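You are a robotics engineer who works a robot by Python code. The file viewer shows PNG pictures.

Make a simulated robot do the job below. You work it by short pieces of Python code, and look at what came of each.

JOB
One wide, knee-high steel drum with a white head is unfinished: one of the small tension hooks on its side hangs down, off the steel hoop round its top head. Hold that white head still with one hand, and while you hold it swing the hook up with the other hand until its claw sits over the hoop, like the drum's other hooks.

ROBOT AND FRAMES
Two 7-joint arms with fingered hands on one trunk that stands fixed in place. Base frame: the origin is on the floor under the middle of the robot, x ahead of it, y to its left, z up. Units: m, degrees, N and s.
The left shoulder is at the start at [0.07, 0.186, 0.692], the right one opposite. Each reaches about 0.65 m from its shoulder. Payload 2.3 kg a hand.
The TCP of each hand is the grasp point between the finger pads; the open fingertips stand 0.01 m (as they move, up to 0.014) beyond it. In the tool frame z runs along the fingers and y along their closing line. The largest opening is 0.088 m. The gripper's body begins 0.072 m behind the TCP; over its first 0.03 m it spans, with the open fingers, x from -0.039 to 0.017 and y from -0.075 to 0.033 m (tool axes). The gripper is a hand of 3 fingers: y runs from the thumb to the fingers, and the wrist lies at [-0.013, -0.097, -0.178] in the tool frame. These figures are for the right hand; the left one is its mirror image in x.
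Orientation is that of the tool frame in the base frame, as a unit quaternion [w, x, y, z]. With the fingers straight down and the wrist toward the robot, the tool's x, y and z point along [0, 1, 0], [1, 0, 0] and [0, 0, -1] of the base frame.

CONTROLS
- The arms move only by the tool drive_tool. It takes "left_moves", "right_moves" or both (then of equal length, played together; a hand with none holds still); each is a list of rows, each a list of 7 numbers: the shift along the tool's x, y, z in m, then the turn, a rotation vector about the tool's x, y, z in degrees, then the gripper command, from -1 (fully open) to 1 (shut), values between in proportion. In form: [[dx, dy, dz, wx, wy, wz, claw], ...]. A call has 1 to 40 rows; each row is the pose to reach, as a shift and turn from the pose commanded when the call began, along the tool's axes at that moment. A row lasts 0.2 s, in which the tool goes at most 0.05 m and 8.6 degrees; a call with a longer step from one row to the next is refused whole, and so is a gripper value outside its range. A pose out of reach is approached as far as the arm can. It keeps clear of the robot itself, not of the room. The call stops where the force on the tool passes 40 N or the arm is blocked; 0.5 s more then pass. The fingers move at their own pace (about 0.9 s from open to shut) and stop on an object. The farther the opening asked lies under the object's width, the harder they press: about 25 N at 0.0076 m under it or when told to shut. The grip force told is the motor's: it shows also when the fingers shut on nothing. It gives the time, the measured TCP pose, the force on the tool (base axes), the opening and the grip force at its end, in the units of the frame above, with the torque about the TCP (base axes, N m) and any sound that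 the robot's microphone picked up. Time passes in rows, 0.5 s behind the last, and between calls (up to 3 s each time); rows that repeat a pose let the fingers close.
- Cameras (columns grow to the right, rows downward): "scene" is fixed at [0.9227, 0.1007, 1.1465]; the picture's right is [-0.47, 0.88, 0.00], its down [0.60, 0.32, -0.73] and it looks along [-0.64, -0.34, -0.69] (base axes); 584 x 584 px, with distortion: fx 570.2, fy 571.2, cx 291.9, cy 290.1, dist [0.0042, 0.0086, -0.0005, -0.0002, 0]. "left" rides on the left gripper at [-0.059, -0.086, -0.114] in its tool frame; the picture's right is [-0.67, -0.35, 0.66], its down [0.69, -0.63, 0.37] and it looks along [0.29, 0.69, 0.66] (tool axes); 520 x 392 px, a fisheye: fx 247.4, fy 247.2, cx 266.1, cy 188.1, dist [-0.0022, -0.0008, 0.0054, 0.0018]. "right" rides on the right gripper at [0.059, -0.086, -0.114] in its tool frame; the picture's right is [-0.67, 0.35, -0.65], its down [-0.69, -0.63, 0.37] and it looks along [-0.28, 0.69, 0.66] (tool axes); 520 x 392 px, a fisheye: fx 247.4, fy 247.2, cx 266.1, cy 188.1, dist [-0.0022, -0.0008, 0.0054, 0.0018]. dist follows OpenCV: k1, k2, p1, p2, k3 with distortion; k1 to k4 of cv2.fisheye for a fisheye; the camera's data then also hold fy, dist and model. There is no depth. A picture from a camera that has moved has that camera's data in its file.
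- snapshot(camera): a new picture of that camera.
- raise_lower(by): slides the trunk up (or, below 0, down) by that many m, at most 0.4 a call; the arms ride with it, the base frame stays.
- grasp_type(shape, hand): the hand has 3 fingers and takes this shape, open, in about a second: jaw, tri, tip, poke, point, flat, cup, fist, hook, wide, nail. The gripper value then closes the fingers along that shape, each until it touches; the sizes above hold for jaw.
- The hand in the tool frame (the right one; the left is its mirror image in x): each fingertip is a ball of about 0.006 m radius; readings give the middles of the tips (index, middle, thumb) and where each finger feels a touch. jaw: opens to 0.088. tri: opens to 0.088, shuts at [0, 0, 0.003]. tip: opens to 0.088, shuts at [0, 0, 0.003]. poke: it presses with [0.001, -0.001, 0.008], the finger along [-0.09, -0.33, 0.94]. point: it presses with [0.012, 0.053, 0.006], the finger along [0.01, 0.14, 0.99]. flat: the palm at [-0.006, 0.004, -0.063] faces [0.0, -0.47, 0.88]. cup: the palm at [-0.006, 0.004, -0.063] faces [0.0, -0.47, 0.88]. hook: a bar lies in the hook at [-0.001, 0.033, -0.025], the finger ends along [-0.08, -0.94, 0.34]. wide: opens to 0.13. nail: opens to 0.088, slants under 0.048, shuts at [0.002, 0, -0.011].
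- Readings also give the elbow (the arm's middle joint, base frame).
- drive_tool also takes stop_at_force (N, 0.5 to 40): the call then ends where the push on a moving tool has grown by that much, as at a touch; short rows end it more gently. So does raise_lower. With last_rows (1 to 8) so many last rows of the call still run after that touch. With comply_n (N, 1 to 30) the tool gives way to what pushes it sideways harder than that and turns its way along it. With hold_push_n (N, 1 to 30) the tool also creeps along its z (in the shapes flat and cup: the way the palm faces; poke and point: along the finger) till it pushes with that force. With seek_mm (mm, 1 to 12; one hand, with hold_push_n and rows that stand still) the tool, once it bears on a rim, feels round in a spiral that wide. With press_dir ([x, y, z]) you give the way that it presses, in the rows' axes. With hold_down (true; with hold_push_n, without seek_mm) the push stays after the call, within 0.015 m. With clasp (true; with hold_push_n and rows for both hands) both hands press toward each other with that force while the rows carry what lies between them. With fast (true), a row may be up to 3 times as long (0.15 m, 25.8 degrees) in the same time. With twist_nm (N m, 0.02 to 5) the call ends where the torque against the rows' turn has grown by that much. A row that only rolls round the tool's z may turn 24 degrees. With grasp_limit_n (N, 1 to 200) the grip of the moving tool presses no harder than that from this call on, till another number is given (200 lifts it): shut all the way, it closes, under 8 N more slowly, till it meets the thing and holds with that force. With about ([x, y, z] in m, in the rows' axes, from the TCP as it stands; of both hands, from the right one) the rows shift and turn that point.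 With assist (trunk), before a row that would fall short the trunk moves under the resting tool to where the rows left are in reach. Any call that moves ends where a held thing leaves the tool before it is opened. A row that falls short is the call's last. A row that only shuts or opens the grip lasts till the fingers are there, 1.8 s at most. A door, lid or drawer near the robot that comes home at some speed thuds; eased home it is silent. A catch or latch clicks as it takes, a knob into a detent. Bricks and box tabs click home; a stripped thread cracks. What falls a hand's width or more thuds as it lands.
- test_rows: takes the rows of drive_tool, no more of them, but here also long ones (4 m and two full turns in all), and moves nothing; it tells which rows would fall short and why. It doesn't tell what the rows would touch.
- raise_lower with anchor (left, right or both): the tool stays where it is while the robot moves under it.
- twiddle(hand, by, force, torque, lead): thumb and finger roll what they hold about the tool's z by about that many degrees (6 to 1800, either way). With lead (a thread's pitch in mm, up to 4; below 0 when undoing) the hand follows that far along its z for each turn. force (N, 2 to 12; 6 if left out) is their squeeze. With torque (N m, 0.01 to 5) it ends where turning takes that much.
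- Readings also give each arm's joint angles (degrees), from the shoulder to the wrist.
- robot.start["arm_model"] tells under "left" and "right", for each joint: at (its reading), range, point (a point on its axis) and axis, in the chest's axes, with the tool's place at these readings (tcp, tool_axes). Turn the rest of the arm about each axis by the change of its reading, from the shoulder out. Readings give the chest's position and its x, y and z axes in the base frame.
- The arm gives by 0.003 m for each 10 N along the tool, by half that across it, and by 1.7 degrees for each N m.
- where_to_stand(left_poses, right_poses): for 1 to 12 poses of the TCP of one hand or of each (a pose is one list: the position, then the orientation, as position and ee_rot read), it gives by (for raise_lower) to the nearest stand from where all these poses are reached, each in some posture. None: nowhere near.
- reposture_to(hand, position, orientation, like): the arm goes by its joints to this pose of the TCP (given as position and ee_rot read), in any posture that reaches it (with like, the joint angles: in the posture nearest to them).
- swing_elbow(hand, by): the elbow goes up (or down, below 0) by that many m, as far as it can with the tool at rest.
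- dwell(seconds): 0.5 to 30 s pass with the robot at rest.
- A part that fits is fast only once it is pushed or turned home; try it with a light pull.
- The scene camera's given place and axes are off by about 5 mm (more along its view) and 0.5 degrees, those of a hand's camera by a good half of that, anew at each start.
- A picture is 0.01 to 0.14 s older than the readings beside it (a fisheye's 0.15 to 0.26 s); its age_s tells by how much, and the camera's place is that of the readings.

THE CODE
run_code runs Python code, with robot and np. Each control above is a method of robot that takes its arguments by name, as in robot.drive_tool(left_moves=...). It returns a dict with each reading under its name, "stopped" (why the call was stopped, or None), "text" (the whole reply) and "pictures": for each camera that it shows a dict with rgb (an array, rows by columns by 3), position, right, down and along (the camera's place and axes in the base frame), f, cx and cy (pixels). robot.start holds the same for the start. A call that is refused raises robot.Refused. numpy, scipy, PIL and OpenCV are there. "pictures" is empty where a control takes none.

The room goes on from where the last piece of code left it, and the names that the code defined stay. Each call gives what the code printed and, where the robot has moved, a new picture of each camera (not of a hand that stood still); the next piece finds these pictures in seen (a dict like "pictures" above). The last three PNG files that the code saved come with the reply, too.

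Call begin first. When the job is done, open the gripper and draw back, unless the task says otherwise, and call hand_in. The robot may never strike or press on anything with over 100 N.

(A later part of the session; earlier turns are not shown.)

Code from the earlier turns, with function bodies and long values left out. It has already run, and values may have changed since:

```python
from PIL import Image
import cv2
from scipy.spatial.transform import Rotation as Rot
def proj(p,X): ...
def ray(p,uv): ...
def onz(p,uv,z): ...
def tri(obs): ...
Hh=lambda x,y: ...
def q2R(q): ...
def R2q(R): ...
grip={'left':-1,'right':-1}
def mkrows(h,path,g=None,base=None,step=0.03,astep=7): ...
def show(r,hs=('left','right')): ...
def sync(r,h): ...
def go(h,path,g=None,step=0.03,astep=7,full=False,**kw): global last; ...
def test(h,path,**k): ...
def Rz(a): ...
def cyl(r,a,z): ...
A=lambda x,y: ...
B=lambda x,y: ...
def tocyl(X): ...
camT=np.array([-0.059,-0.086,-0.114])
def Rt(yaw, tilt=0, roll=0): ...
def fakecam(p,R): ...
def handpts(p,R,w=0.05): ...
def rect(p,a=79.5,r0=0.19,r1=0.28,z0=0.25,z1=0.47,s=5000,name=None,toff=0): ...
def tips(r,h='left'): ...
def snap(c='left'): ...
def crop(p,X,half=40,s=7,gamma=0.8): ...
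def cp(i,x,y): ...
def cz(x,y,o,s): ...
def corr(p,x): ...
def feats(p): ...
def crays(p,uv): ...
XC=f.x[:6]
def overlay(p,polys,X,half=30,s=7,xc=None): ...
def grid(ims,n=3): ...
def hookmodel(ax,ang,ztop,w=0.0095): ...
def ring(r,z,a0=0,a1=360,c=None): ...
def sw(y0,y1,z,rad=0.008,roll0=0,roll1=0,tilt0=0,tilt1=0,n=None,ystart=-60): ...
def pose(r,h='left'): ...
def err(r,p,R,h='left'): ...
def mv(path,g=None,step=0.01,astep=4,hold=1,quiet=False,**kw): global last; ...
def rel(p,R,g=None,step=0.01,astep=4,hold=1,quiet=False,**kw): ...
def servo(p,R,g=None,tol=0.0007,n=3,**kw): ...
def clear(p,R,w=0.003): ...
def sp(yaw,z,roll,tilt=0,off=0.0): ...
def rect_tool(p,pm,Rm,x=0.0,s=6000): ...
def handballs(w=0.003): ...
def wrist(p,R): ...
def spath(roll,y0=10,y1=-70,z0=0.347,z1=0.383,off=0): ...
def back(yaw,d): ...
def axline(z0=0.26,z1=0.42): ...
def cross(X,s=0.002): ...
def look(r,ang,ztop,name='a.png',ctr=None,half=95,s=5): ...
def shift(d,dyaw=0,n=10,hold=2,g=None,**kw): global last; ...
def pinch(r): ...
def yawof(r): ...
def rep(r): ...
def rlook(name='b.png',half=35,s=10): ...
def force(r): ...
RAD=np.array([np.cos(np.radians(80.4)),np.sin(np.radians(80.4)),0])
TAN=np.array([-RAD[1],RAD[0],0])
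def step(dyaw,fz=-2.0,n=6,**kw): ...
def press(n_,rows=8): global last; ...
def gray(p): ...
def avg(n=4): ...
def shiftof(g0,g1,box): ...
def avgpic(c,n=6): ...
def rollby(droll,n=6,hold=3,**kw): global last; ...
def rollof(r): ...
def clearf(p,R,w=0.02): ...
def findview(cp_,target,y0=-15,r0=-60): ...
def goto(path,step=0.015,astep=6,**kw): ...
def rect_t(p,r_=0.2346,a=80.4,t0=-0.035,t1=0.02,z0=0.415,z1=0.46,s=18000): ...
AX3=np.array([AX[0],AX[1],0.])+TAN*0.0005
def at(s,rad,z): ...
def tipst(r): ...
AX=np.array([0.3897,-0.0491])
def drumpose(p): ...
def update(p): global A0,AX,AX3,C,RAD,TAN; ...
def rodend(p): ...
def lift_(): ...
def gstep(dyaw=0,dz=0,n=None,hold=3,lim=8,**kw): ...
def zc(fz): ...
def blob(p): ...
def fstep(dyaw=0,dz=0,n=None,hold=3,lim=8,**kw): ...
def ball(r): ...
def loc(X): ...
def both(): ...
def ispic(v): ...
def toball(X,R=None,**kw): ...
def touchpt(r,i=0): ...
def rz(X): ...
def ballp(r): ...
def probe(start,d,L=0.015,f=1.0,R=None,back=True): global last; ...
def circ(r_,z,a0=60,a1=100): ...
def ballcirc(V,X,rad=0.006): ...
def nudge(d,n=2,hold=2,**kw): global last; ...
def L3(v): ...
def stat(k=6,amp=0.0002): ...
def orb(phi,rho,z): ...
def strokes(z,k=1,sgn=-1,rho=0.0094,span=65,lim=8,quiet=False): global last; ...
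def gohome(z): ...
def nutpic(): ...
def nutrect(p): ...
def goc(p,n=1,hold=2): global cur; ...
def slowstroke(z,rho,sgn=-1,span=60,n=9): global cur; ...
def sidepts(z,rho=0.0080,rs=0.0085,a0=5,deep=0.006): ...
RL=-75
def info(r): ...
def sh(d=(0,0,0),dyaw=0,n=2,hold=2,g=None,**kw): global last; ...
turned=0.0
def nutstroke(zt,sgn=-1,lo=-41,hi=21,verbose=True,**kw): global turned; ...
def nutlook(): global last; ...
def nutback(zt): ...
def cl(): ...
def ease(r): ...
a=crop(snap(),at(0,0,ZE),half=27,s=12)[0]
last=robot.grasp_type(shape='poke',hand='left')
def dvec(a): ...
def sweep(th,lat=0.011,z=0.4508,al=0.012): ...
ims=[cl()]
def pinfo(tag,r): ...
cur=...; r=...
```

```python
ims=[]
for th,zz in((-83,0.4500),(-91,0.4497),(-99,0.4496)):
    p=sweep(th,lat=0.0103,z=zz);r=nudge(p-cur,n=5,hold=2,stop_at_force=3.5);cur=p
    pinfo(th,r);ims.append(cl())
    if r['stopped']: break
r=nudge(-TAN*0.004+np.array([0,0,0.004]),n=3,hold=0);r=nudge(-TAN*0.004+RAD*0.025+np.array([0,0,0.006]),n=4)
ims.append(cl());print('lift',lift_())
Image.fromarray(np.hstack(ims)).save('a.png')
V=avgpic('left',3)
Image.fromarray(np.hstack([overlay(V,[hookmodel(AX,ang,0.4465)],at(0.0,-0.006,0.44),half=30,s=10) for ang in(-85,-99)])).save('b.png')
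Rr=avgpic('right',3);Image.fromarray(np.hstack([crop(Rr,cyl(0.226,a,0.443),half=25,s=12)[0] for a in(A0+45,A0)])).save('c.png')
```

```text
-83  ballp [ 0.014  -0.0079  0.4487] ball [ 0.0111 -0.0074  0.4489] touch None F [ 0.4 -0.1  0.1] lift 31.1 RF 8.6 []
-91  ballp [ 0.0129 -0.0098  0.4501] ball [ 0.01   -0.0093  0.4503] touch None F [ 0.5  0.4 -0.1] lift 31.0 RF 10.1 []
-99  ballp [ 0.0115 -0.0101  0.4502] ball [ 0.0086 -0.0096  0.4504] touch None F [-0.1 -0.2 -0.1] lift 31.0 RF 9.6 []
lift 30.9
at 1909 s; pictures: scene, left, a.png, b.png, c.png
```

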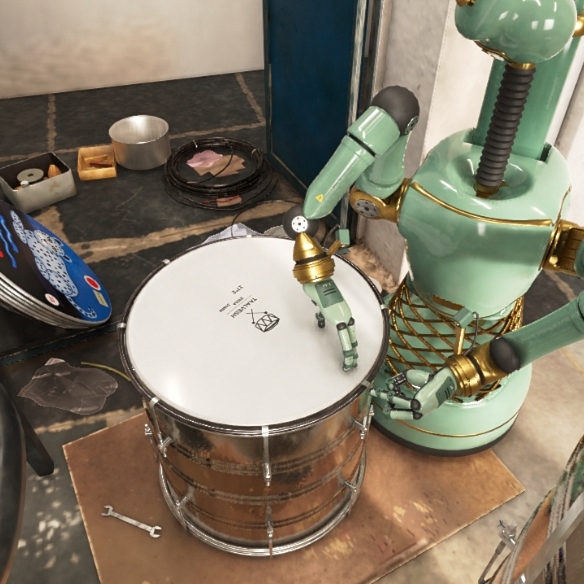

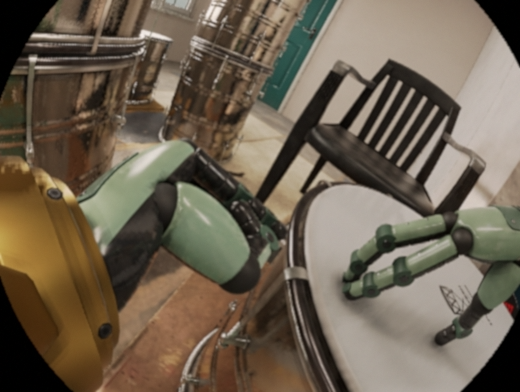

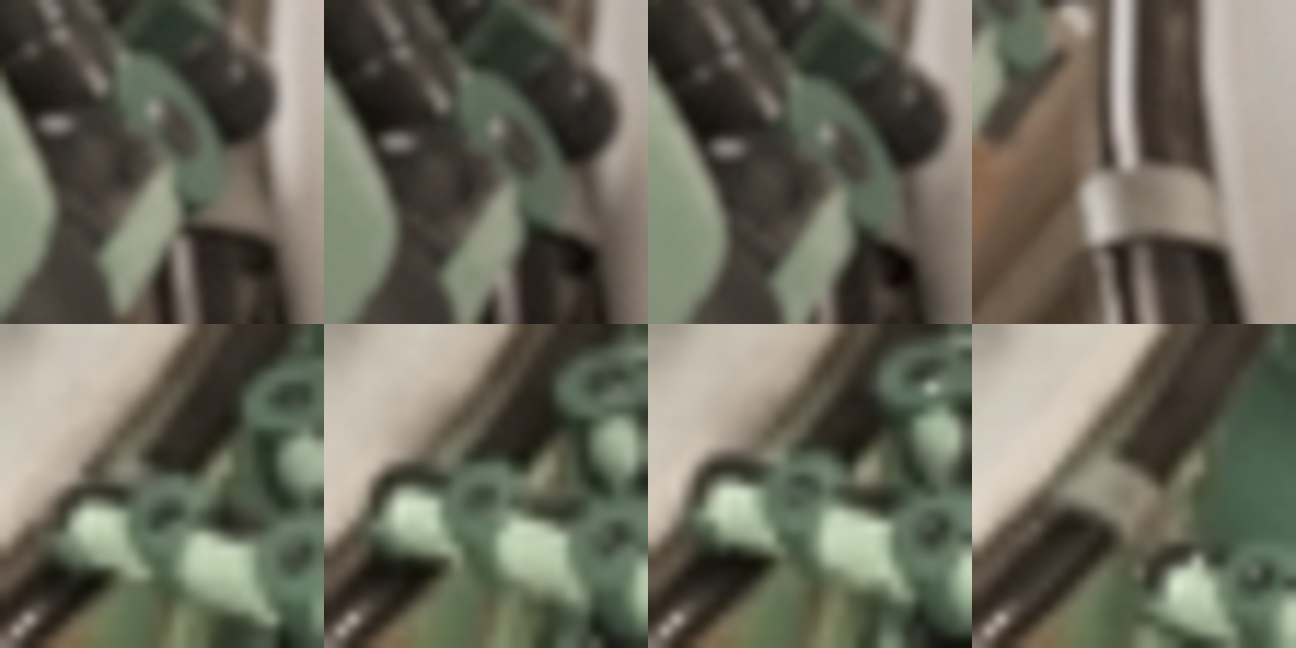

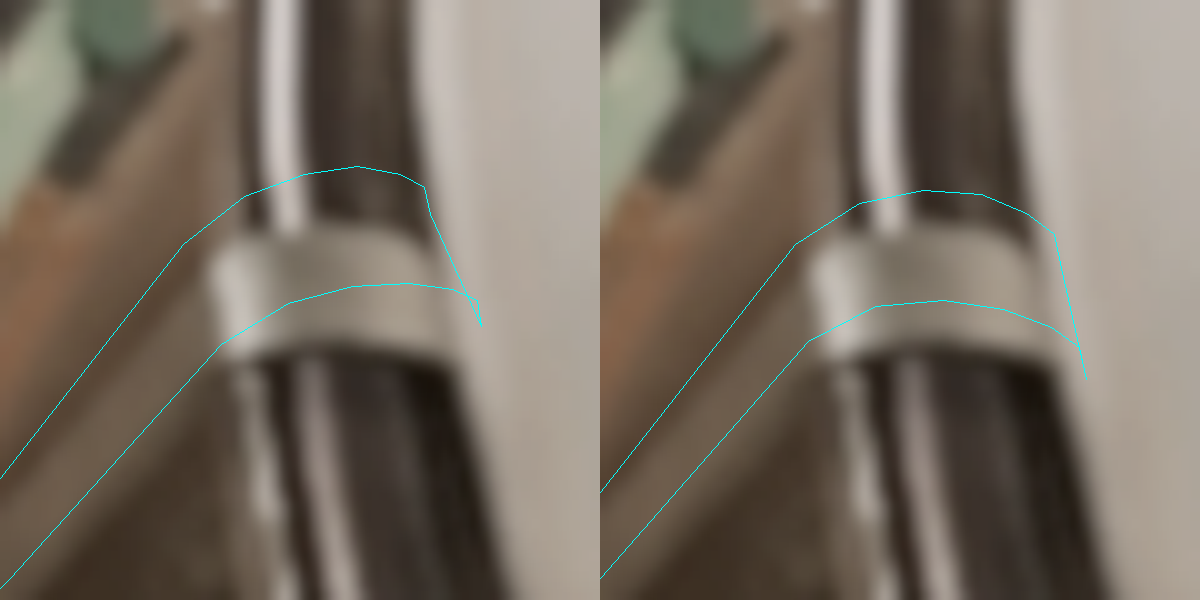

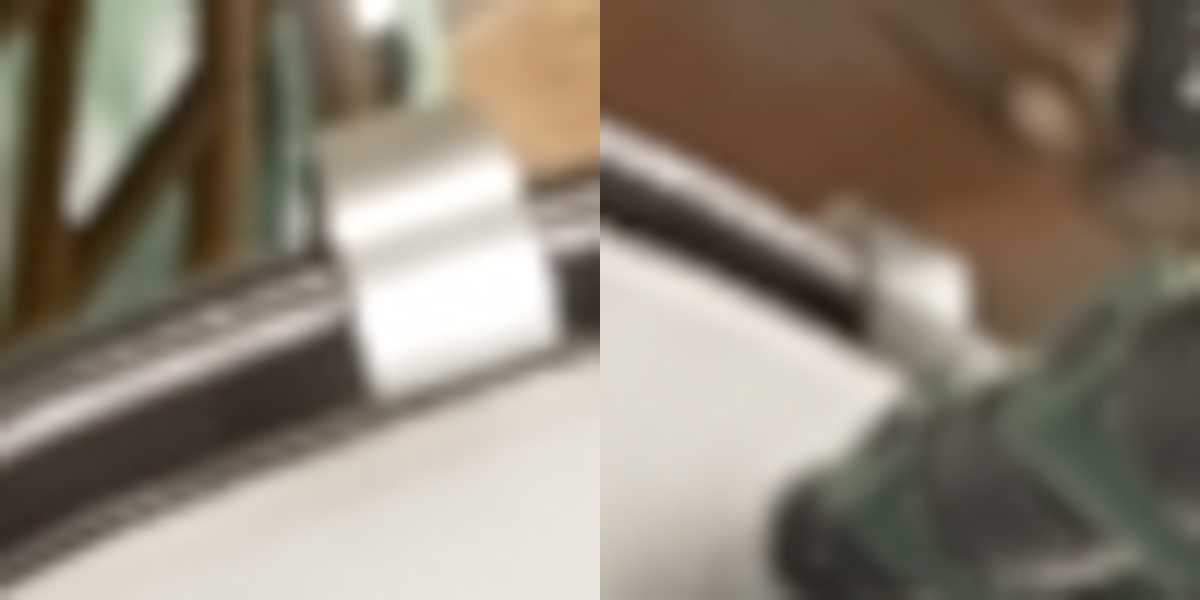

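```python
def top(p,a,z=0.4455,h=0.02,s=12000):
    u=dvec(a);t=dvec(a+90);c=cyl(0.226,a,z)
    g=np.arange(-h,h,1/s);T,U=np.meshgrid(g,g)
    X=c-T.reshape(-1,1)*t-U.reshape(-1,1)*u
    uv=proj(p,X).reshape(*T.shape,2).astype(np.float32)
    im=cv2.remap(np.array(p['rgb']).astype(np.uint8),uv[...,0],uv[...,1],cv2.INTER_CUBIC);im=(255*(im/255.)**0.8).astype(np.uint8)
    for x in(-0.01,-0.005,0,0.005,0.01):
        for y in np.arange(-0.015,0.016,0.005): cv2.circle(im,(int((x+h)*s),int((y+h)*s)),1,(0,255,255),-1)
    return im
# a steeper view from the left camera
b=findview(at(-0.025,0.005,0.535),at(0,-0.008,0.444));print(b)
Rv=Rt(b[1],b[2],b[3]);pvw=b[4]
print(clear(pvw,Rv));test('left',[(pose(last)[0]+RAD*0.02+np.array([0,0,0.01]),pose(last)[1]),(pvw+RAD*0.03,Rv),(pvw,Rv)],base=pose(last))
S=avgpic('scene',6)
Image.fromarray(np.hstack([top(S,A0),top(corr(V,XC),A0),top(S,A0-45)])).save('a.png')
```

```text
(np.float64(39.15275812014317), -15, 0, -10, array([ 0.4586, -0.0237,  0.4125]), array([395.5076, 245.0776]), np.float64(0.024156956429941763))
[42. 41. 43. 59. 53. 39. 39. 41. 56. 79. 70.]
every row is in reach
left fingertips at the last pose, as now bent (base frame): [[0.455, -0.024, 0.411], [0.458, -0.008, 0.45], [0.454, -0.02, 0.447]]
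at 1913 s; pictures: scene, a.png
```

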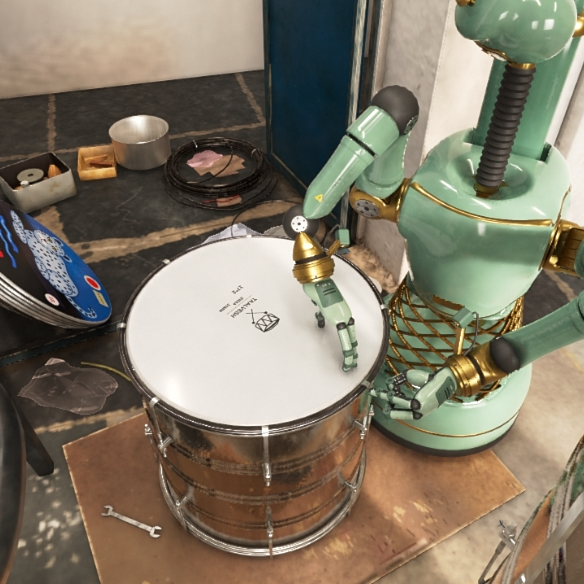

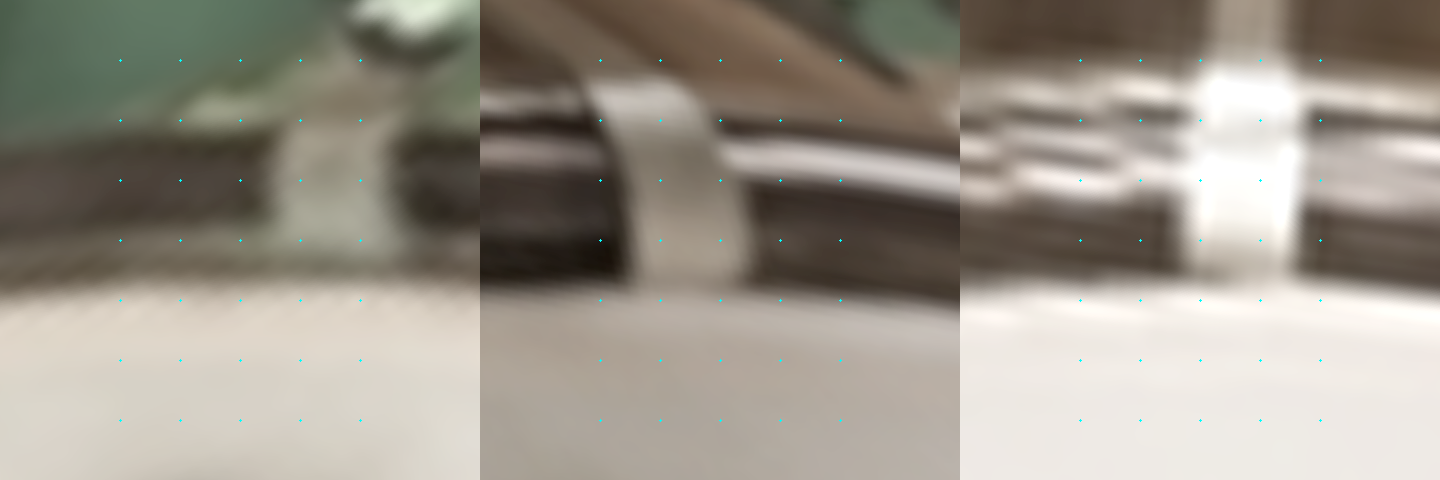

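```python
for cp_ in (at(0,0.035,0.515),at(0,0.05,0.50),at(0,0.02,0.53)):
    b=findview(cp_,at(0,-0.008,0.444));print(None if b is None else b[1:])
b=findview(at(0,0.035,0.515),at(0,-0.008,0.444))
Rv=Rt(b[1],b[2],b[3]);pvw=b[4];print(clear(pvw,Rv),wrist(pvw,Rv))
p_,R_=pose(last)
path=[(p_+RAD*0.025,R_),(pvw+RAD*0.015,Rv),(pvw,Rv)]
test('left',path,base=pose(last))
```

```text
(-15, 0, -30, array([ 0.4767, -0.0408,  0.3868]), array([445.8168, 276.6445]), np.float64(0.014278289101921755))
(-25, 0, -30, array([ 0.473 , -0.0397,  0.3718]), array([466.2084, 202.3006]), np.float64(0.01663515443134784))
(-15, 0, -20, array([ 0.4801, -0.034 ,  0.4027]), array([437.7045, 290.5772]), np.float64(0.02216609886093008))
[47. 46. 47. 63. 57. 43. 41. 44. 60. 74. 59.] [0.4089 0.0812 0.5344]
every row is in reach
left fingertips at the last pose, as now bent (base frame): [[0.473, -0.042, 0.386], [0.479, -0.013, 0.417], [0.475, -0.026, 0.418]]
at 1915 s; pictures: scene
```

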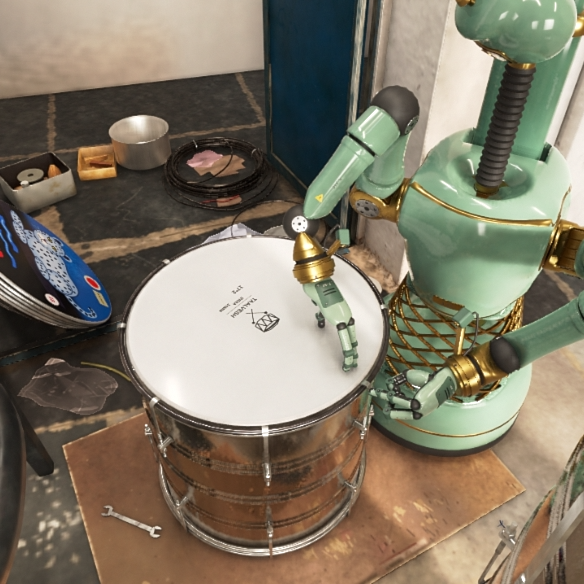

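```python
goto(path)
VT=avgpic('left',4);print(loc(VT['position']))
a,_=crop(VT,at(0,-0.006,0.44),half=50,s=5)
Image.fromarray(np.hstack([top(corr(VT,XC),A0,h=0.025,s=10000),a])).save('a.png')
```

```text
path clearance -0.000
Traceback (most recent call last):
  File "code138", line 1, in <module>
    goto(path)
    ~~~~^^^^^^
  File "code62", line 9, in goto
    assert m>kw.pop('minc',0.004)
           ^^^^^^^^^^^^^^^^^^^^^^
AssertionError
at 1915 s; pictures: none, as the robot has not moved
```

```python
nudge(RAD*0.035,n=4)
p_,R_=pose(last)
goto([(p_+RAD*0.01,R_),(pvw+RAD*0.025+np.array([0,0,0.01]),Rv),(pvw,Rv)])
VT=avgpic('left',4);print(loc(VT['position']))
a,_=crop(VT,at(0,-0.006,0.44),half=50,s=5)
Image.fromarray(np.hstack([top(corr(VT,XC),A0,h=0.025,s=10000),a])).save('a.png')
```

```text
path clearance 0.014
1925.0 None [0.4756, -0.0387, 0.3858] err [-1.1  2.1 -1. ] [-0.1  0.1  0.4] F [-0.03, 0.07, 0.11] w 0.0 gf 0.0 touch None J [ 112.   11.   46.   80.  119.   13. -129.] RF 8.86 10
[-0.001   0.0363  0.5146]
at 1927 s; pictures: scene, left, a.png
```

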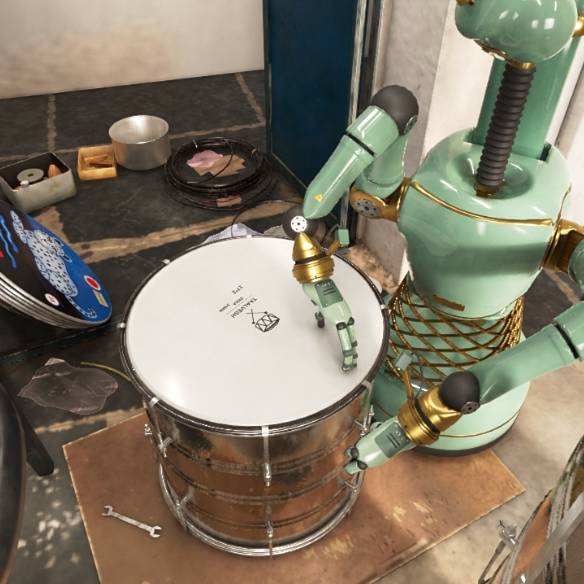

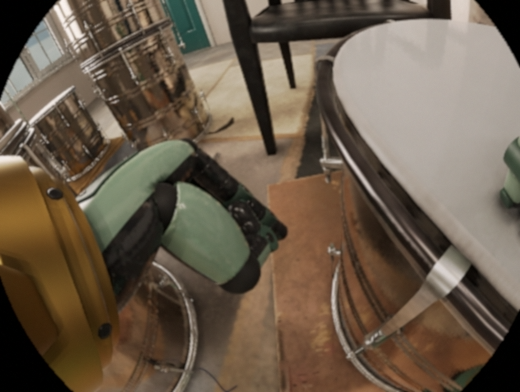

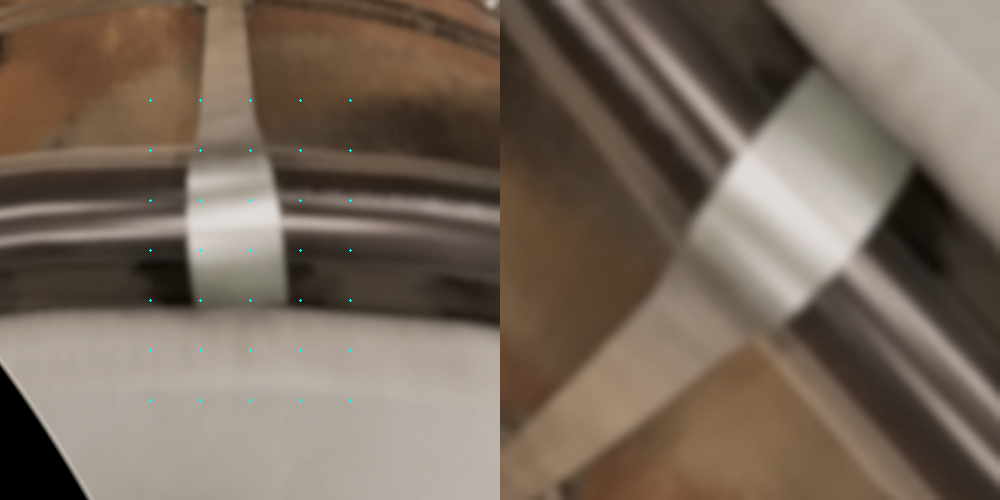

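```python
goto([(pvw+RAD*0.025+np.array([0,0,0.01]),Rv),(p_+RAD*0.01,R_)])
toball(at(0.018,0.03,0.456));toball(sweep(-96,lat=0.016,z=0.4530,al=0.011));toball(sweep(-96,lat=0.0155,z=0.4500,al=0.011))
pinfo('start',last)
ims=[cl()]
for i in range(7):
    s_=loc(ball(last))[0]
    if s_<0.0080: break
    r=nudge(TAN*0.001+np.array([0,0,0.3*(0.4497-ball(last)[2])]),n=2,hold=2,stop_at_force=2.5);pinfo(i,r)
    if r['stopped'] or L3(force(r))[0]>1.2: break
ims.append(cl())
r=nudge(-TAN*0.003+np.array([0,0,0.004]),n=3,hold=0);r=nudge(-TAN*0.004+RAD*0.03+np.array([0,0,0.006]),n=4)
ims.append(cl());Image.fromarray(np.hstack(ims)).save('b.png')
nudge(RAD*0.035,n=4);p_,R_=pose(last)
goto([(p_+RAD*0.01,R_),(pvw+RAD*0.025+np.array([0,0,0.01]),Rv),(pvw,Rv)])
VT2=avgpic('left',4);print(loc(VT2['position']),lift_())
Image.fromarray(np.hstack([top(corr(p,XC),A0,h=0.02,s=15000) for p in(VT,VT2)])).save('a.png')
```

```text
path clearance 0.016
1934.0 None [0.4184, 0.0076, 0.4594] err [ 2.8 -3.7  1.5] [ 0.2  0.5 -0.6] F [-0.24, 0.14, -0.22] w 0.0 gf 0.0 touch None J [ 128.   24.   23.  126.  144.  -48. -124.] RF 10.69 10
start  ballp [ 0.0155 -0.0103  0.4523] ball [ 0.0126 -0.0098  0.4525] touch None F [-0.9 -0.5  0.5] lift 42.1 RF 10.2 []
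0  ballp [ 0.0151 -0.0098  0.4512] ball [ 0.0122 -0.0094  0.4514] touch None F [-0.3  0.4 -0.3] lift 42.0 RF 10.9 []
1  ballp [ 0.014  -0.0104  0.45  ] ball [ 0.0111 -0.0099  0.4502] touch None F [ 0.   0.  -0.1] lift 42.1 RF 9.3 []
2  ballp [ 0.0113 -0.0095  0.4497] ball [ 0.0084 -0.009   0.4499] touch None F [ 0.4 -0.  -0.2] lift 42.0 RF 9.4 []
3  ballp [ 0.0119 -0.0098  0.4484] ball [ 0.01   -0.0082  0.4491] touch None F [0.1 0.  0.2] lift 42.0 RF 9.0 []
4  ballp [ 0.0097 -0.0091  0.4489] ball [ 0.0089 -0.0088  0.4494] touch None F [-0.5  0.3  0.1] lift 42.0 RF 10.6 []
5  ballp [ 0.0098 -0.0091  0.4487] ball [ 0.009  -0.0088  0.4492] touch None F [-0.4  0.2  0.3] lift 42.0 RF 9.7 []
6  ballp [ 0.0088 -0.0091  0.4502] ball [ 0.008  -0.0087  0.4507] touch None F [-0.2  0.4  0.1] lift 42.0 RF 9.7 []
path clearance 0.014
1966.3 None [0.4764, -0.0428, 0.3865] err [-0.3 -2.  -0.3] [0.1 0.2 0.1] F [0.05, 0.14, -0.25] w 0.0 gf 0.0 touch None J [ 112.   11.   46.   79.  120.   14. -131.] RF 10.16 10
[-0.0005  0.0324  0.5155] -10.5
at 1968 s; pictures: scene, left, b.png, a.png
```

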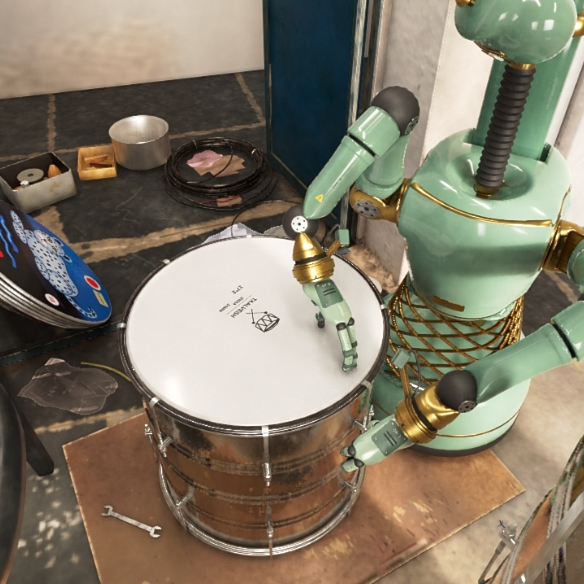

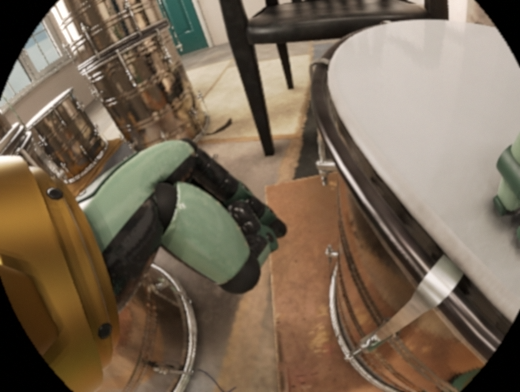

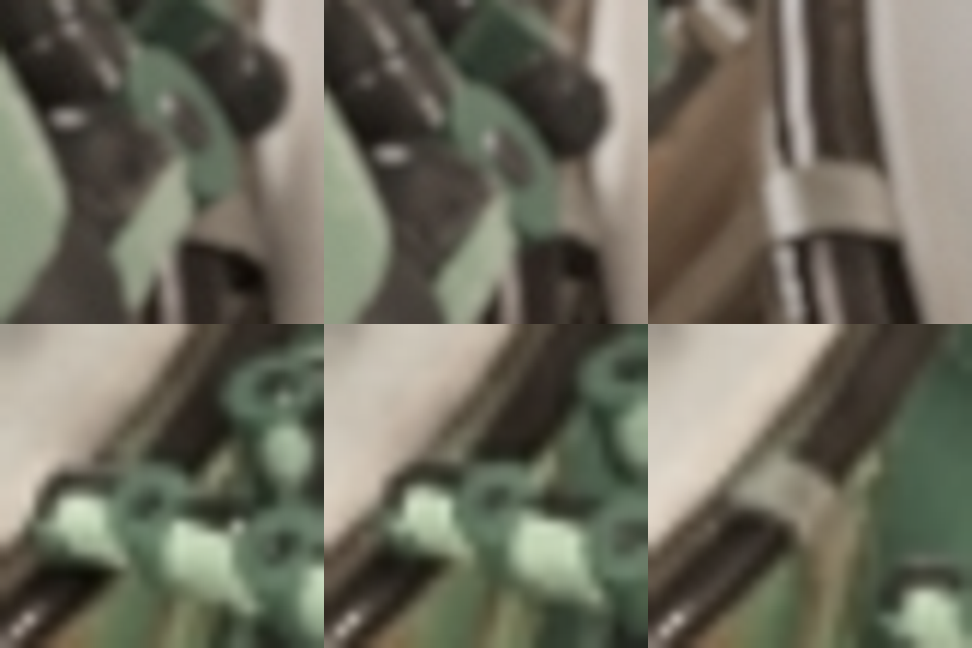

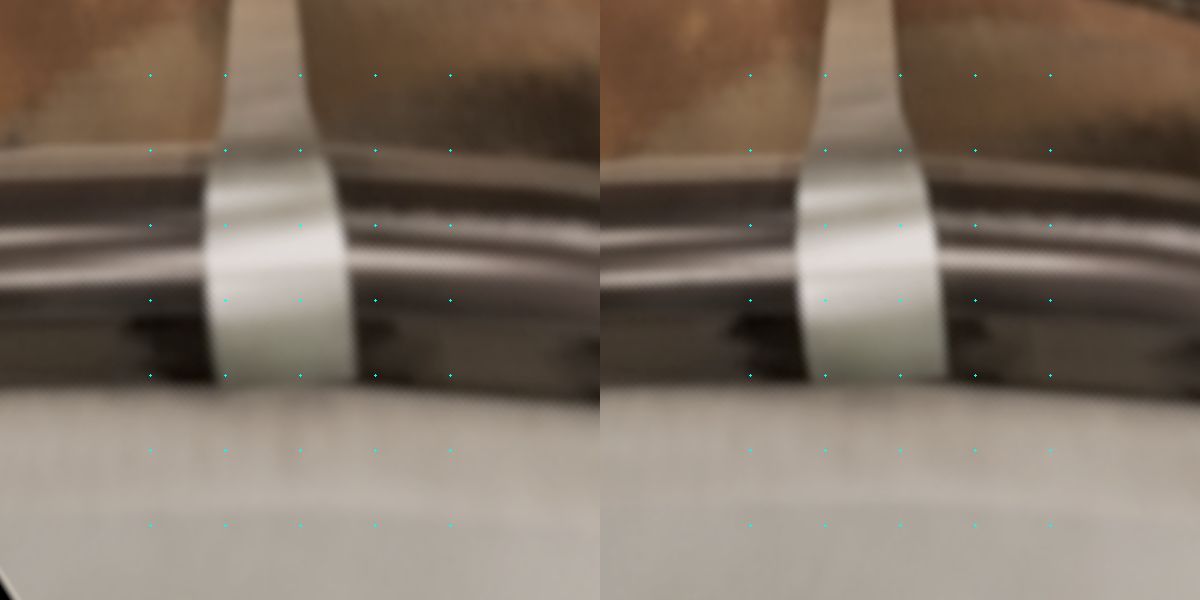

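```python
def nudgeclaw(s_end):
    global p_,R_
    goto([(pvw+RAD*0.025+np.array([0,0,0.01]),Rv),(p_+RAD*0.01,R_)])
    toball(at(0.018,0.03,0.456));toball(sweep(-96,lat=0.016,z=0.4530,al=0.011));toball(sweep(-96,lat=0.0135,z=0.4500,al=0.011))
    est=None
    for i in range(9):
        b=L3(ball(last)-AX3);est=b if est is None else 0.5*est+0.5*b
        if est[0]<s_end+0.0003: break
        ds=min(0.0012,est[0]-s_end);dz=0.4*(0.4496-est[2])
        r=nudge(TAN*ds+np.array([0,0,dz]),n=2,hold=2,stop_at_force=2.5);pinfo(i,r);est=est+np.array([-ds,0,dz])
        if r['stopped'] or np.linalg.norm(force(r))>1.8: break
    r=nudge(-TAN*0.003+np.array([0,0,0.003]),n=3,hold=0);r=nudge(-TAN*0.004+RAD*0.03+np.array([0,0,0.007]),n=4)
    nudge(RAD*0.035,n=4);p_,R_=pose(last)
    goto([(p_+RAD*0.01,R_),(pvw+RAD*0.025+np.array([0,0,0.01]),Rv),(pvw,Rv)])
    return avgpic('left',4)
VT3=nudgeclaw(0.0067)
Image.fromarray(np.hstack([top(corr(p,XC),A0,h=0.02,s=15000) for p in(VT2,VT3)])).save('a.png')
```

```text
path clearance 0.012
1976.6 None [0.4137, 0.0212, 0.4578] err [-1.3  0.7 -0.4] [ 0.2  0.  -0. ] F [-0.15, 0.1, -0.23] w 0.0 gf 0.1 touch None J [ 130.   26.   20.  127.  141.  -48. -122.] RF 10.32 10
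0  ballp [ 0.0118 -0.011   0.4503] ball [ 0.0109 -0.0107  0.4508] touch None F [ 0.1 -0.2 -0.1] lift 41.9 RF 10.1 []
1  ballp [ 0.0099 -0.0089  0.4498] ball [ 0.0091 -0.0086  0.4503] touch None F [ 0.2 -0.  -0. ] lift 42.0 RF 8.8 []
2  ballp [ 0.0085 -0.0102  0.4496] ball [ 0.0076 -0.0099  0.4501] touch [ 0.0043 -0.0095  0.4462] F [ 0.6 -0.2  0.5] lift 41.9 RF 9.7 []
3  ballp [ 0.0078 -0.0103  0.4501] ball [ 0.0082 -0.0092  0.4486] touch [ 0.0048 -0.0096  0.4461] F [ 0.4 -0.6  0.4] lift 41.9 RF 9.2 []
4  ballp [ 0.0076 -0.0099  0.4489] ball [ 0.0084 -0.0096  0.4488] touch [ 0.0054 -0.0091  0.4451] F [ 0.3 -0.1  2. ] lift 41.9 RF 10.7 []
path clearance 0.014
2001.4 None [0.4778, -0.0416, 0.3871] err [ 1.1 -0.8  0.3] [-0.2 -0.1 -0.1] F [0.15, 0.05, 0.32] w 0.0 gf 0.1 touch None J [ 109.   13.   50.   78.  113.   16. -128.] RF 9.48 10
at 2003 s; pictures: scene, a.png
```

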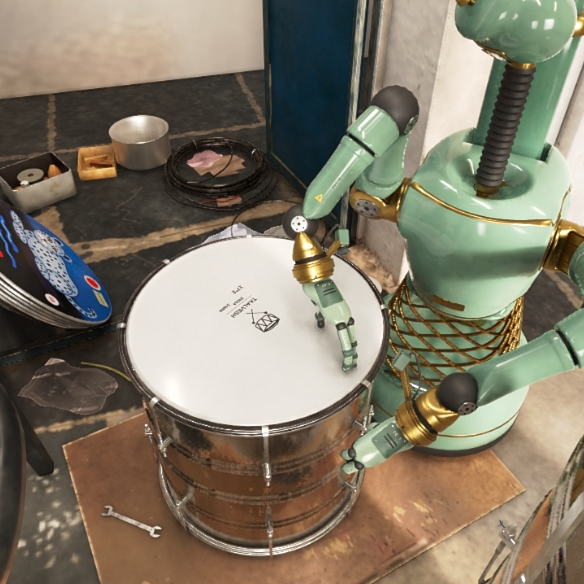

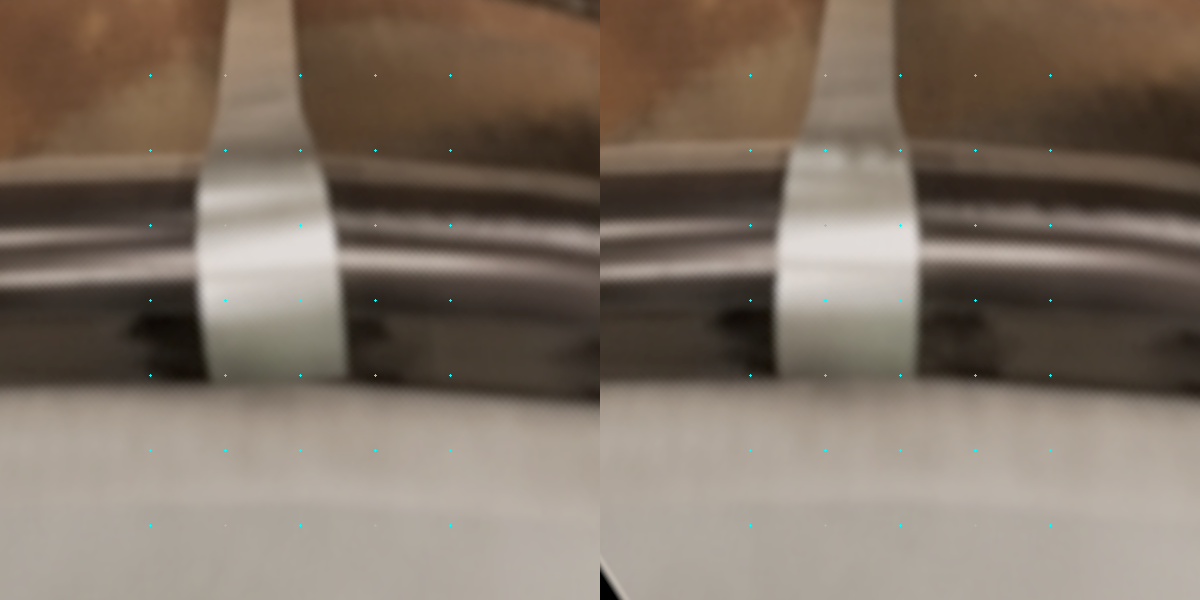

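```python
p0,R0=sp(-9,0.3135,RL)
path=[(pvw+RAD*0.03+np.array([0,0,0.005]),Rv),(at(0.02,0.075,0.38),R0),(p0+RAD*0.06,R0)]
test('left',path+[(p0,R0),sp(21,0.3135,RL),sp(-41,0.3135,RL)],base=pose(last),step=0.04,astep=8)
goto(path)
print(last['left_elbow'],[ (j['range']) for j in robot.start['arm_model']['left']['joints']] if 'joints' in robot.start['arm_model']['left'] else robot.start['arm_model']['left'])
```

```text
every row is in reach
left fingertips at the last pose, as now bent (base frame): [[0.39, -0.047, 0.316], [0.415, -0.012, 0.318], [0.409, -0.019, 0.328]]
path clearance 0.014
2013.6 None [0.3993, 0.0166, 0.3142] err [-0.3  1.9 -0.1] [ 0.2  0.  -0.2] F [-0.07, 0.07, -0.26] w 0.0 gf 0.1 touch None J [  20.   35.  140.   90.  111.   30. -174.] RF 9.33 10
[0.1539, 0.3046, 0.3726] {'at': [142.61, 6.22, 60.39, 118.28, 91.43, 58.43, -72.41], 'range': [[-66.0, 170.0], [-23.0, 147.0], [-147.0, 147.0], [2.0, 144.0], [-164.0, 164.0], [-115.0, 115.0], [-172.0, 172.0]], 'point': [[0.0693, 0.133, -0.0007], [0.0693, 0.1867, -0.0007], [0.1107, 0.1942, 0.0535], [0.2176, 0.1918, 0.1749], [0.2423, 0.1296, 0.1499], [0.2581, 0.0128, 0.0678], [0.2913, 0.0128, 0.0239]], 'axis': [[0.0, -1.0, 0.0011], [-0.7951, 0.0007, 0.6065], [-0.603, -0.1092, -0.7903], [0.6588, 0.4905, -0.5704], [-0.1105, 0.8131, 0.5716], [0.7604, -0.3012, 0.5754], [-0.6031, 0.0013, 0.7976]], 'slides': [False, False, False, False, False, False, False], 'tcp': [0.3553, -0.0001, -0.1099], 'tool_axes': [[-0.0001, 1.0, -0.0017], [1.0, 0.0001, 0.0017], [0.0017, -0.0017, -1.0]]}
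at 2014 s; pictures: scene, left
```

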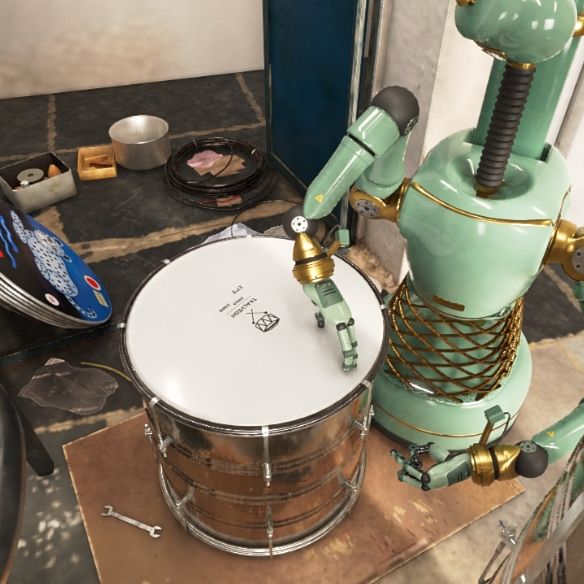

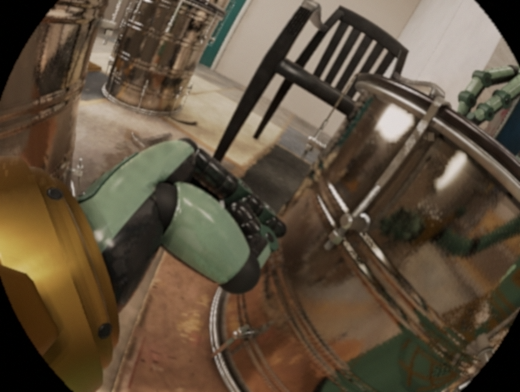

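```python
pr=np.array([0.39,0.12,0.37])
test('left',[(pr,R0)],base=pose(last))
goto([(pr,R0)])
am=robot.start['arm_model']['left']
def fk(q,r):
    T=np.eye(4)
    for qi,a0,pt,ax in zip(q,am['at'],am['point'],am['axis']):
        Q=Rot.from_rotvec(np.radians(qi-a0)*np.array(ax)).as_matrix();M=np.eye(4);M[:3,:3]=Q;M[:3,3]=np.array(pt)-Q@pt;T=T@M
    Rc=np.array(r['chest axes']).T
    return np.array(r['chest position'])+Rc@(T[:3,:3]@am['tcp']+T[:3,3]),Rc@T[:3,:3]@np.array(am['tool_axes']).T
from scipy.optimize import least_squares
q0=np.array(last['left_joint angles']);like=np.array([37,55,113,100,-27,-25,-22.])
def res(q):
    p,R=fk(q,last);return np.r_[(p-pr)*1000,np.degrees(Rot.from_matrix(R0.T@R).as_rotvec())*3,(q-like)*0.02]
q1=least_squares(res,like).x;print(fk(q0,last)[0],q0,np.round(q1))
for s in np.linspace(0,1,7):
    p,R=fk(q0+(q1-q0)*s,last);print(np.round(p,3),'clear %.3f'%clearf(p,R),'stack %.3f'%(np.hypot(*(p[:2]-[0.72,0.34]))-0.23),'cam',np.round(p+R@camT,3))
```

```text
left hand would fall short: row 3, 4 (row 3: joint 3, 7 at its end (1 is at the shoulder); short by 0.03 m and 0.0 degrees; another posture of the arm reaches the last pose; with assist the robot looks for a place from which the rows are in reach)
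left fingertips at the last pose, as now bent (base frame): [[0.39, 0.117, 0.371], [0.393, 0.16, 0.373], [0.392, 0.151, 0.383]]
path clearance 0.047
2019.0 None [0.3943, 0.0719, 0.3475] err [  4.3 -48.1 -22.5] [0.  0.5 0.2] F [0.4, -0.6, -0.3] w 0.0 gf 0.0 touch None J [  18.   46.  147.   96.  119.   35. -173.] RF 10.6 10
[0.3938 0.0723 0.3468] [  17.8   45.7  147.    96.2  118.6   35.4 -173.2] [ 37.  65. 120.  96. -19. -32. -20.]
[0.394 0.072 0.347] clear 0.101 stack 0.192 cam [0.324 0.179 0.434]
[0.436 0.105 0.323] clear 0.136 stack 0.139 cam [0.35  0.18  0.427]
[0.47  0.137 0.333] clear 0.171 stack 0.092 cam [0.364 0.191 0.431]
[0.483 0.151 0.363] clear 0.188 stack 0.073 cam [0.362 0.202 0.444]
[0.471 0.144 0.391] clear 0.179 stack 0.087 cam [0.348 0.212 0.455]
[0.437 0.127 0.395] clear 0.158 stack 0.124 cam [0.331 0.22  0.46 ]
[0.39 0.12 0.37] clear 0.147 stack 0.167 cam [0.32  0.227 0.456]
at 2019 s; pictures: scene, left
```

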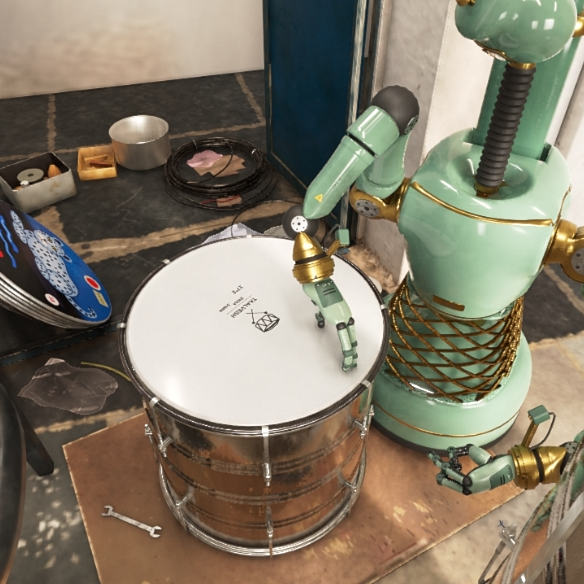

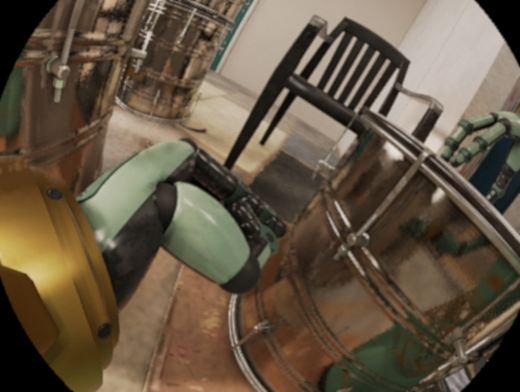

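```python
pr=np.array([0.385,0.055,0.345])
q0=np.array(last['left_joint angles']);like=np.array([33,50,118,98,-20,-20,-25.])
q1=least_squares(res,like).x;print(np.round(q1));mc=1;ms=1
for s in np.linspace(0,1,13):
    p,R=fk(q0+(q1-q0)*s,last);mc=min(mc,clearf(p,R))
    for pts,rad in handballs(0.02): X=p+pts@R.T;ms=min(ms,(np.hypot(X[:,0]-0.72,X[:,1]-0.34)-0.245-rad).min())
print('drum',mc,'stack',ms)
assert mc>0.05 and ms>0.03
r=robot.reposture_to(hand='left',position=list(map(float,pr)),orientation=list(map(float,R2q(R0))),like=list(map(float,q1)));last=r;sync(r,'left');rep(r)
```

```text
[ 37.  56. 113. 100. -23. -18. -21.]
drum 0.08217061352905264 stack 0.04133821627727165
2024.3  pinch [0.3839 0.0524 0.3434] yaw -8.9 F [0.3, -1.3, 0.0] T [-0.01, 0.02, 0.01] w 0.0 gf 0.0 touch None J [ 37.  56. 113. 100. -21. -18. -23.] RF 9.5 10 []
at 2025 s; pictures: scene, left
```

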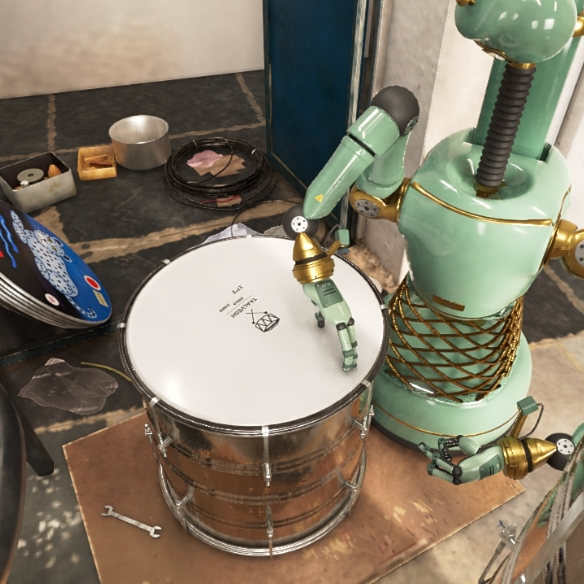

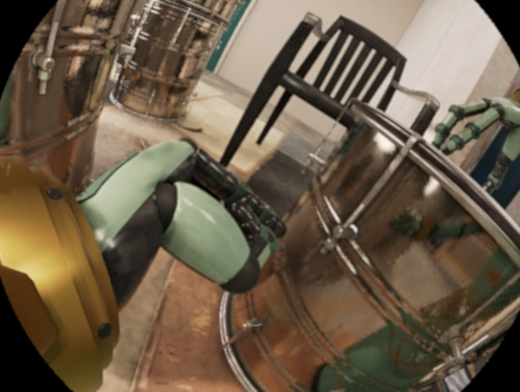

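```python
p0,R0=sp(-9,0.3145,RL)
rel(p0+RAD*0.06,R0,stop_at_force=6)
last=robot.grasp_type(shape='tip',hand='left');grip['left']=-1
sh(n=6,g=0.5)
rel(p0+RAD*0.022+np.array([0,0,-0.006]),R0,stop_at_force=4)
M0=avgpic('left',4)
nutback(0.3145);info(last)
tight0=turned
for k in range(10):
    if not nutstroke(0.3146+0.00016*k,sgn=+1): break
M1,l=nutlook();print(turned-tight0,l)
Image.fromarray(np.vstack([np.hstack([crop(p,at(0,-0.005,0.44),half=30,s=10)[0] for p in(M0,M1)]),np.hstack([crop(p,at(0,0,0.318),half=30,s=10)[0] for p in(M0,M1)])])).save('a.png')
```

```text
2029.1 None [0.3988, 0.0153, 0.3138] err [-0.8  0.6 -1.5] [ 0.1 -0.2 -0.2] F [0.2, 0.6, -0.1] w 0.0 gf 0.1 touch None J [ 38.  44. 111.  90. -23. -17. -26.] RF 9.2 10
2036.0 None [0.3946, -0.0226, 0.3102] err [1.1 0.2 0.9] [-0.2  0.2 -0.1] F [0.2, 0.1, 0.1] w 0.0214 gf 0.1 touch None J [ 39.  38. 107.  90. -24. -10. -26.] RF 9.6 10
2039.9  pinch [ 0.0011 -0.0005  0.3162] yaw -9 w 0.0214 gf 0.1 F [-0.  -0.4  0.1] T [0.0, 0.03, 0.03] idx None th None RF 9.6 []
2048.4  pinch [0.0005 0.0016 0.3137] yaw 21 w 0.0046 gf 8.4 F [-3.1 -1.2  0. ] T [-0.04, 0.0, -0.01] idx [0.0047 0.0036 0.3142] th [-0.0042 -0.0018  0.315 ] RF 10.0 []
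2057.6  pinch [0.0004 0.0021 0.3151] yaw 21 w 0.0032 gf 8.4 F [-3.2 -0.4  0.7] T [0.0, 0.03, -0.04] idx [0.0042 0.0029 0.3155] th [-0.0042 -0.001   0.3152] RF 9.6 []
2068.4  pinch [0.0005 0.001  0.3173] yaw 21 w 0.0053 gf 8.3 F [-0.7  0.9 -0. ] T [0.03, -0.03, -0.03] idx [0.0041 0.0018 0.3189] th [-0.0056 -0.0015  0.318 ] RF 9.2 []
2079.8  pinch [0.0004 0.0015 0.3152] yaw 21 w 0.0042 gf 8.2 F [-0.2  0.6  0.2] T [0.01, 0.0, -0.01] idx [0.0037 0.001  0.3154] th [-0.0055 -0.0027  0.3153] RF 9.7 []
2091.4  pinch [0.0002 0.0014 0.3156] yaw 21 w 0.0059 gf 8.3 F [0.3 0.1 0.3] T [-0.01, -0.01, 0.03] idx [0.0043 0.0028 0.3165] th [-0.0047 -0.0022  0.3153] RF 9.1 []
2102.4  pinch [ 0.0015 -0.0008  0.3156] yaw 21 w 0.0088 gf 8.3 F [-0.4  1.2  0.1] T [0.05, -0.01, -0.02] idx [0.0055 0.     0.317 ] th [-0.0041 -0.0037  0.3159] RF 10.0 []
2113.6  pinch [-0.0009  0.0014  0.315 ] yaw 21 w 0.0042 gf 8.4 F [-2.2 -1.1  0.2] T [0.0, -0.02, -0.02] idx [0.003  0.0033 0.3159] th [-0.0053 -0.0012  0.3146] RF 9.5 []
2124.1  pinch [0.0002 0.0014 0.3163] yaw 21 w 0.0041 gf 8.3 F [-1.3 -2.9  0.3] T [-0.02, 0.01, -0.01] idx [0.0039 0.0027 0.3178] th [-0.0044 -0.002   0.3177] RF 8.3 []
2134.5  pinch [-0.0005 -0.0006  0.3148] yaw 21 w 0.0024 gf 8.0 F [ 0.1 -0.7  0.6] T [-0.02, 0.0, 0.02] idx [0.0048 0.0004 0.3145] th [-0.0047 -0.0042  0.3155] RF 9.3 []
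2144.9  pinch [0.0012 0.0024 0.3161] yaw 21 w 0.0057 gf 7.7 F [-1.9 -1.1  0.1] T [0.02, 0.03, 0.0] idx [0.0042 0.0036 0.317 ] th [-0.0046 -0.0021  0.3164] RF 10.3 []
620.0 34.4
at 2152 s; pictures: scene, left, a.png
```

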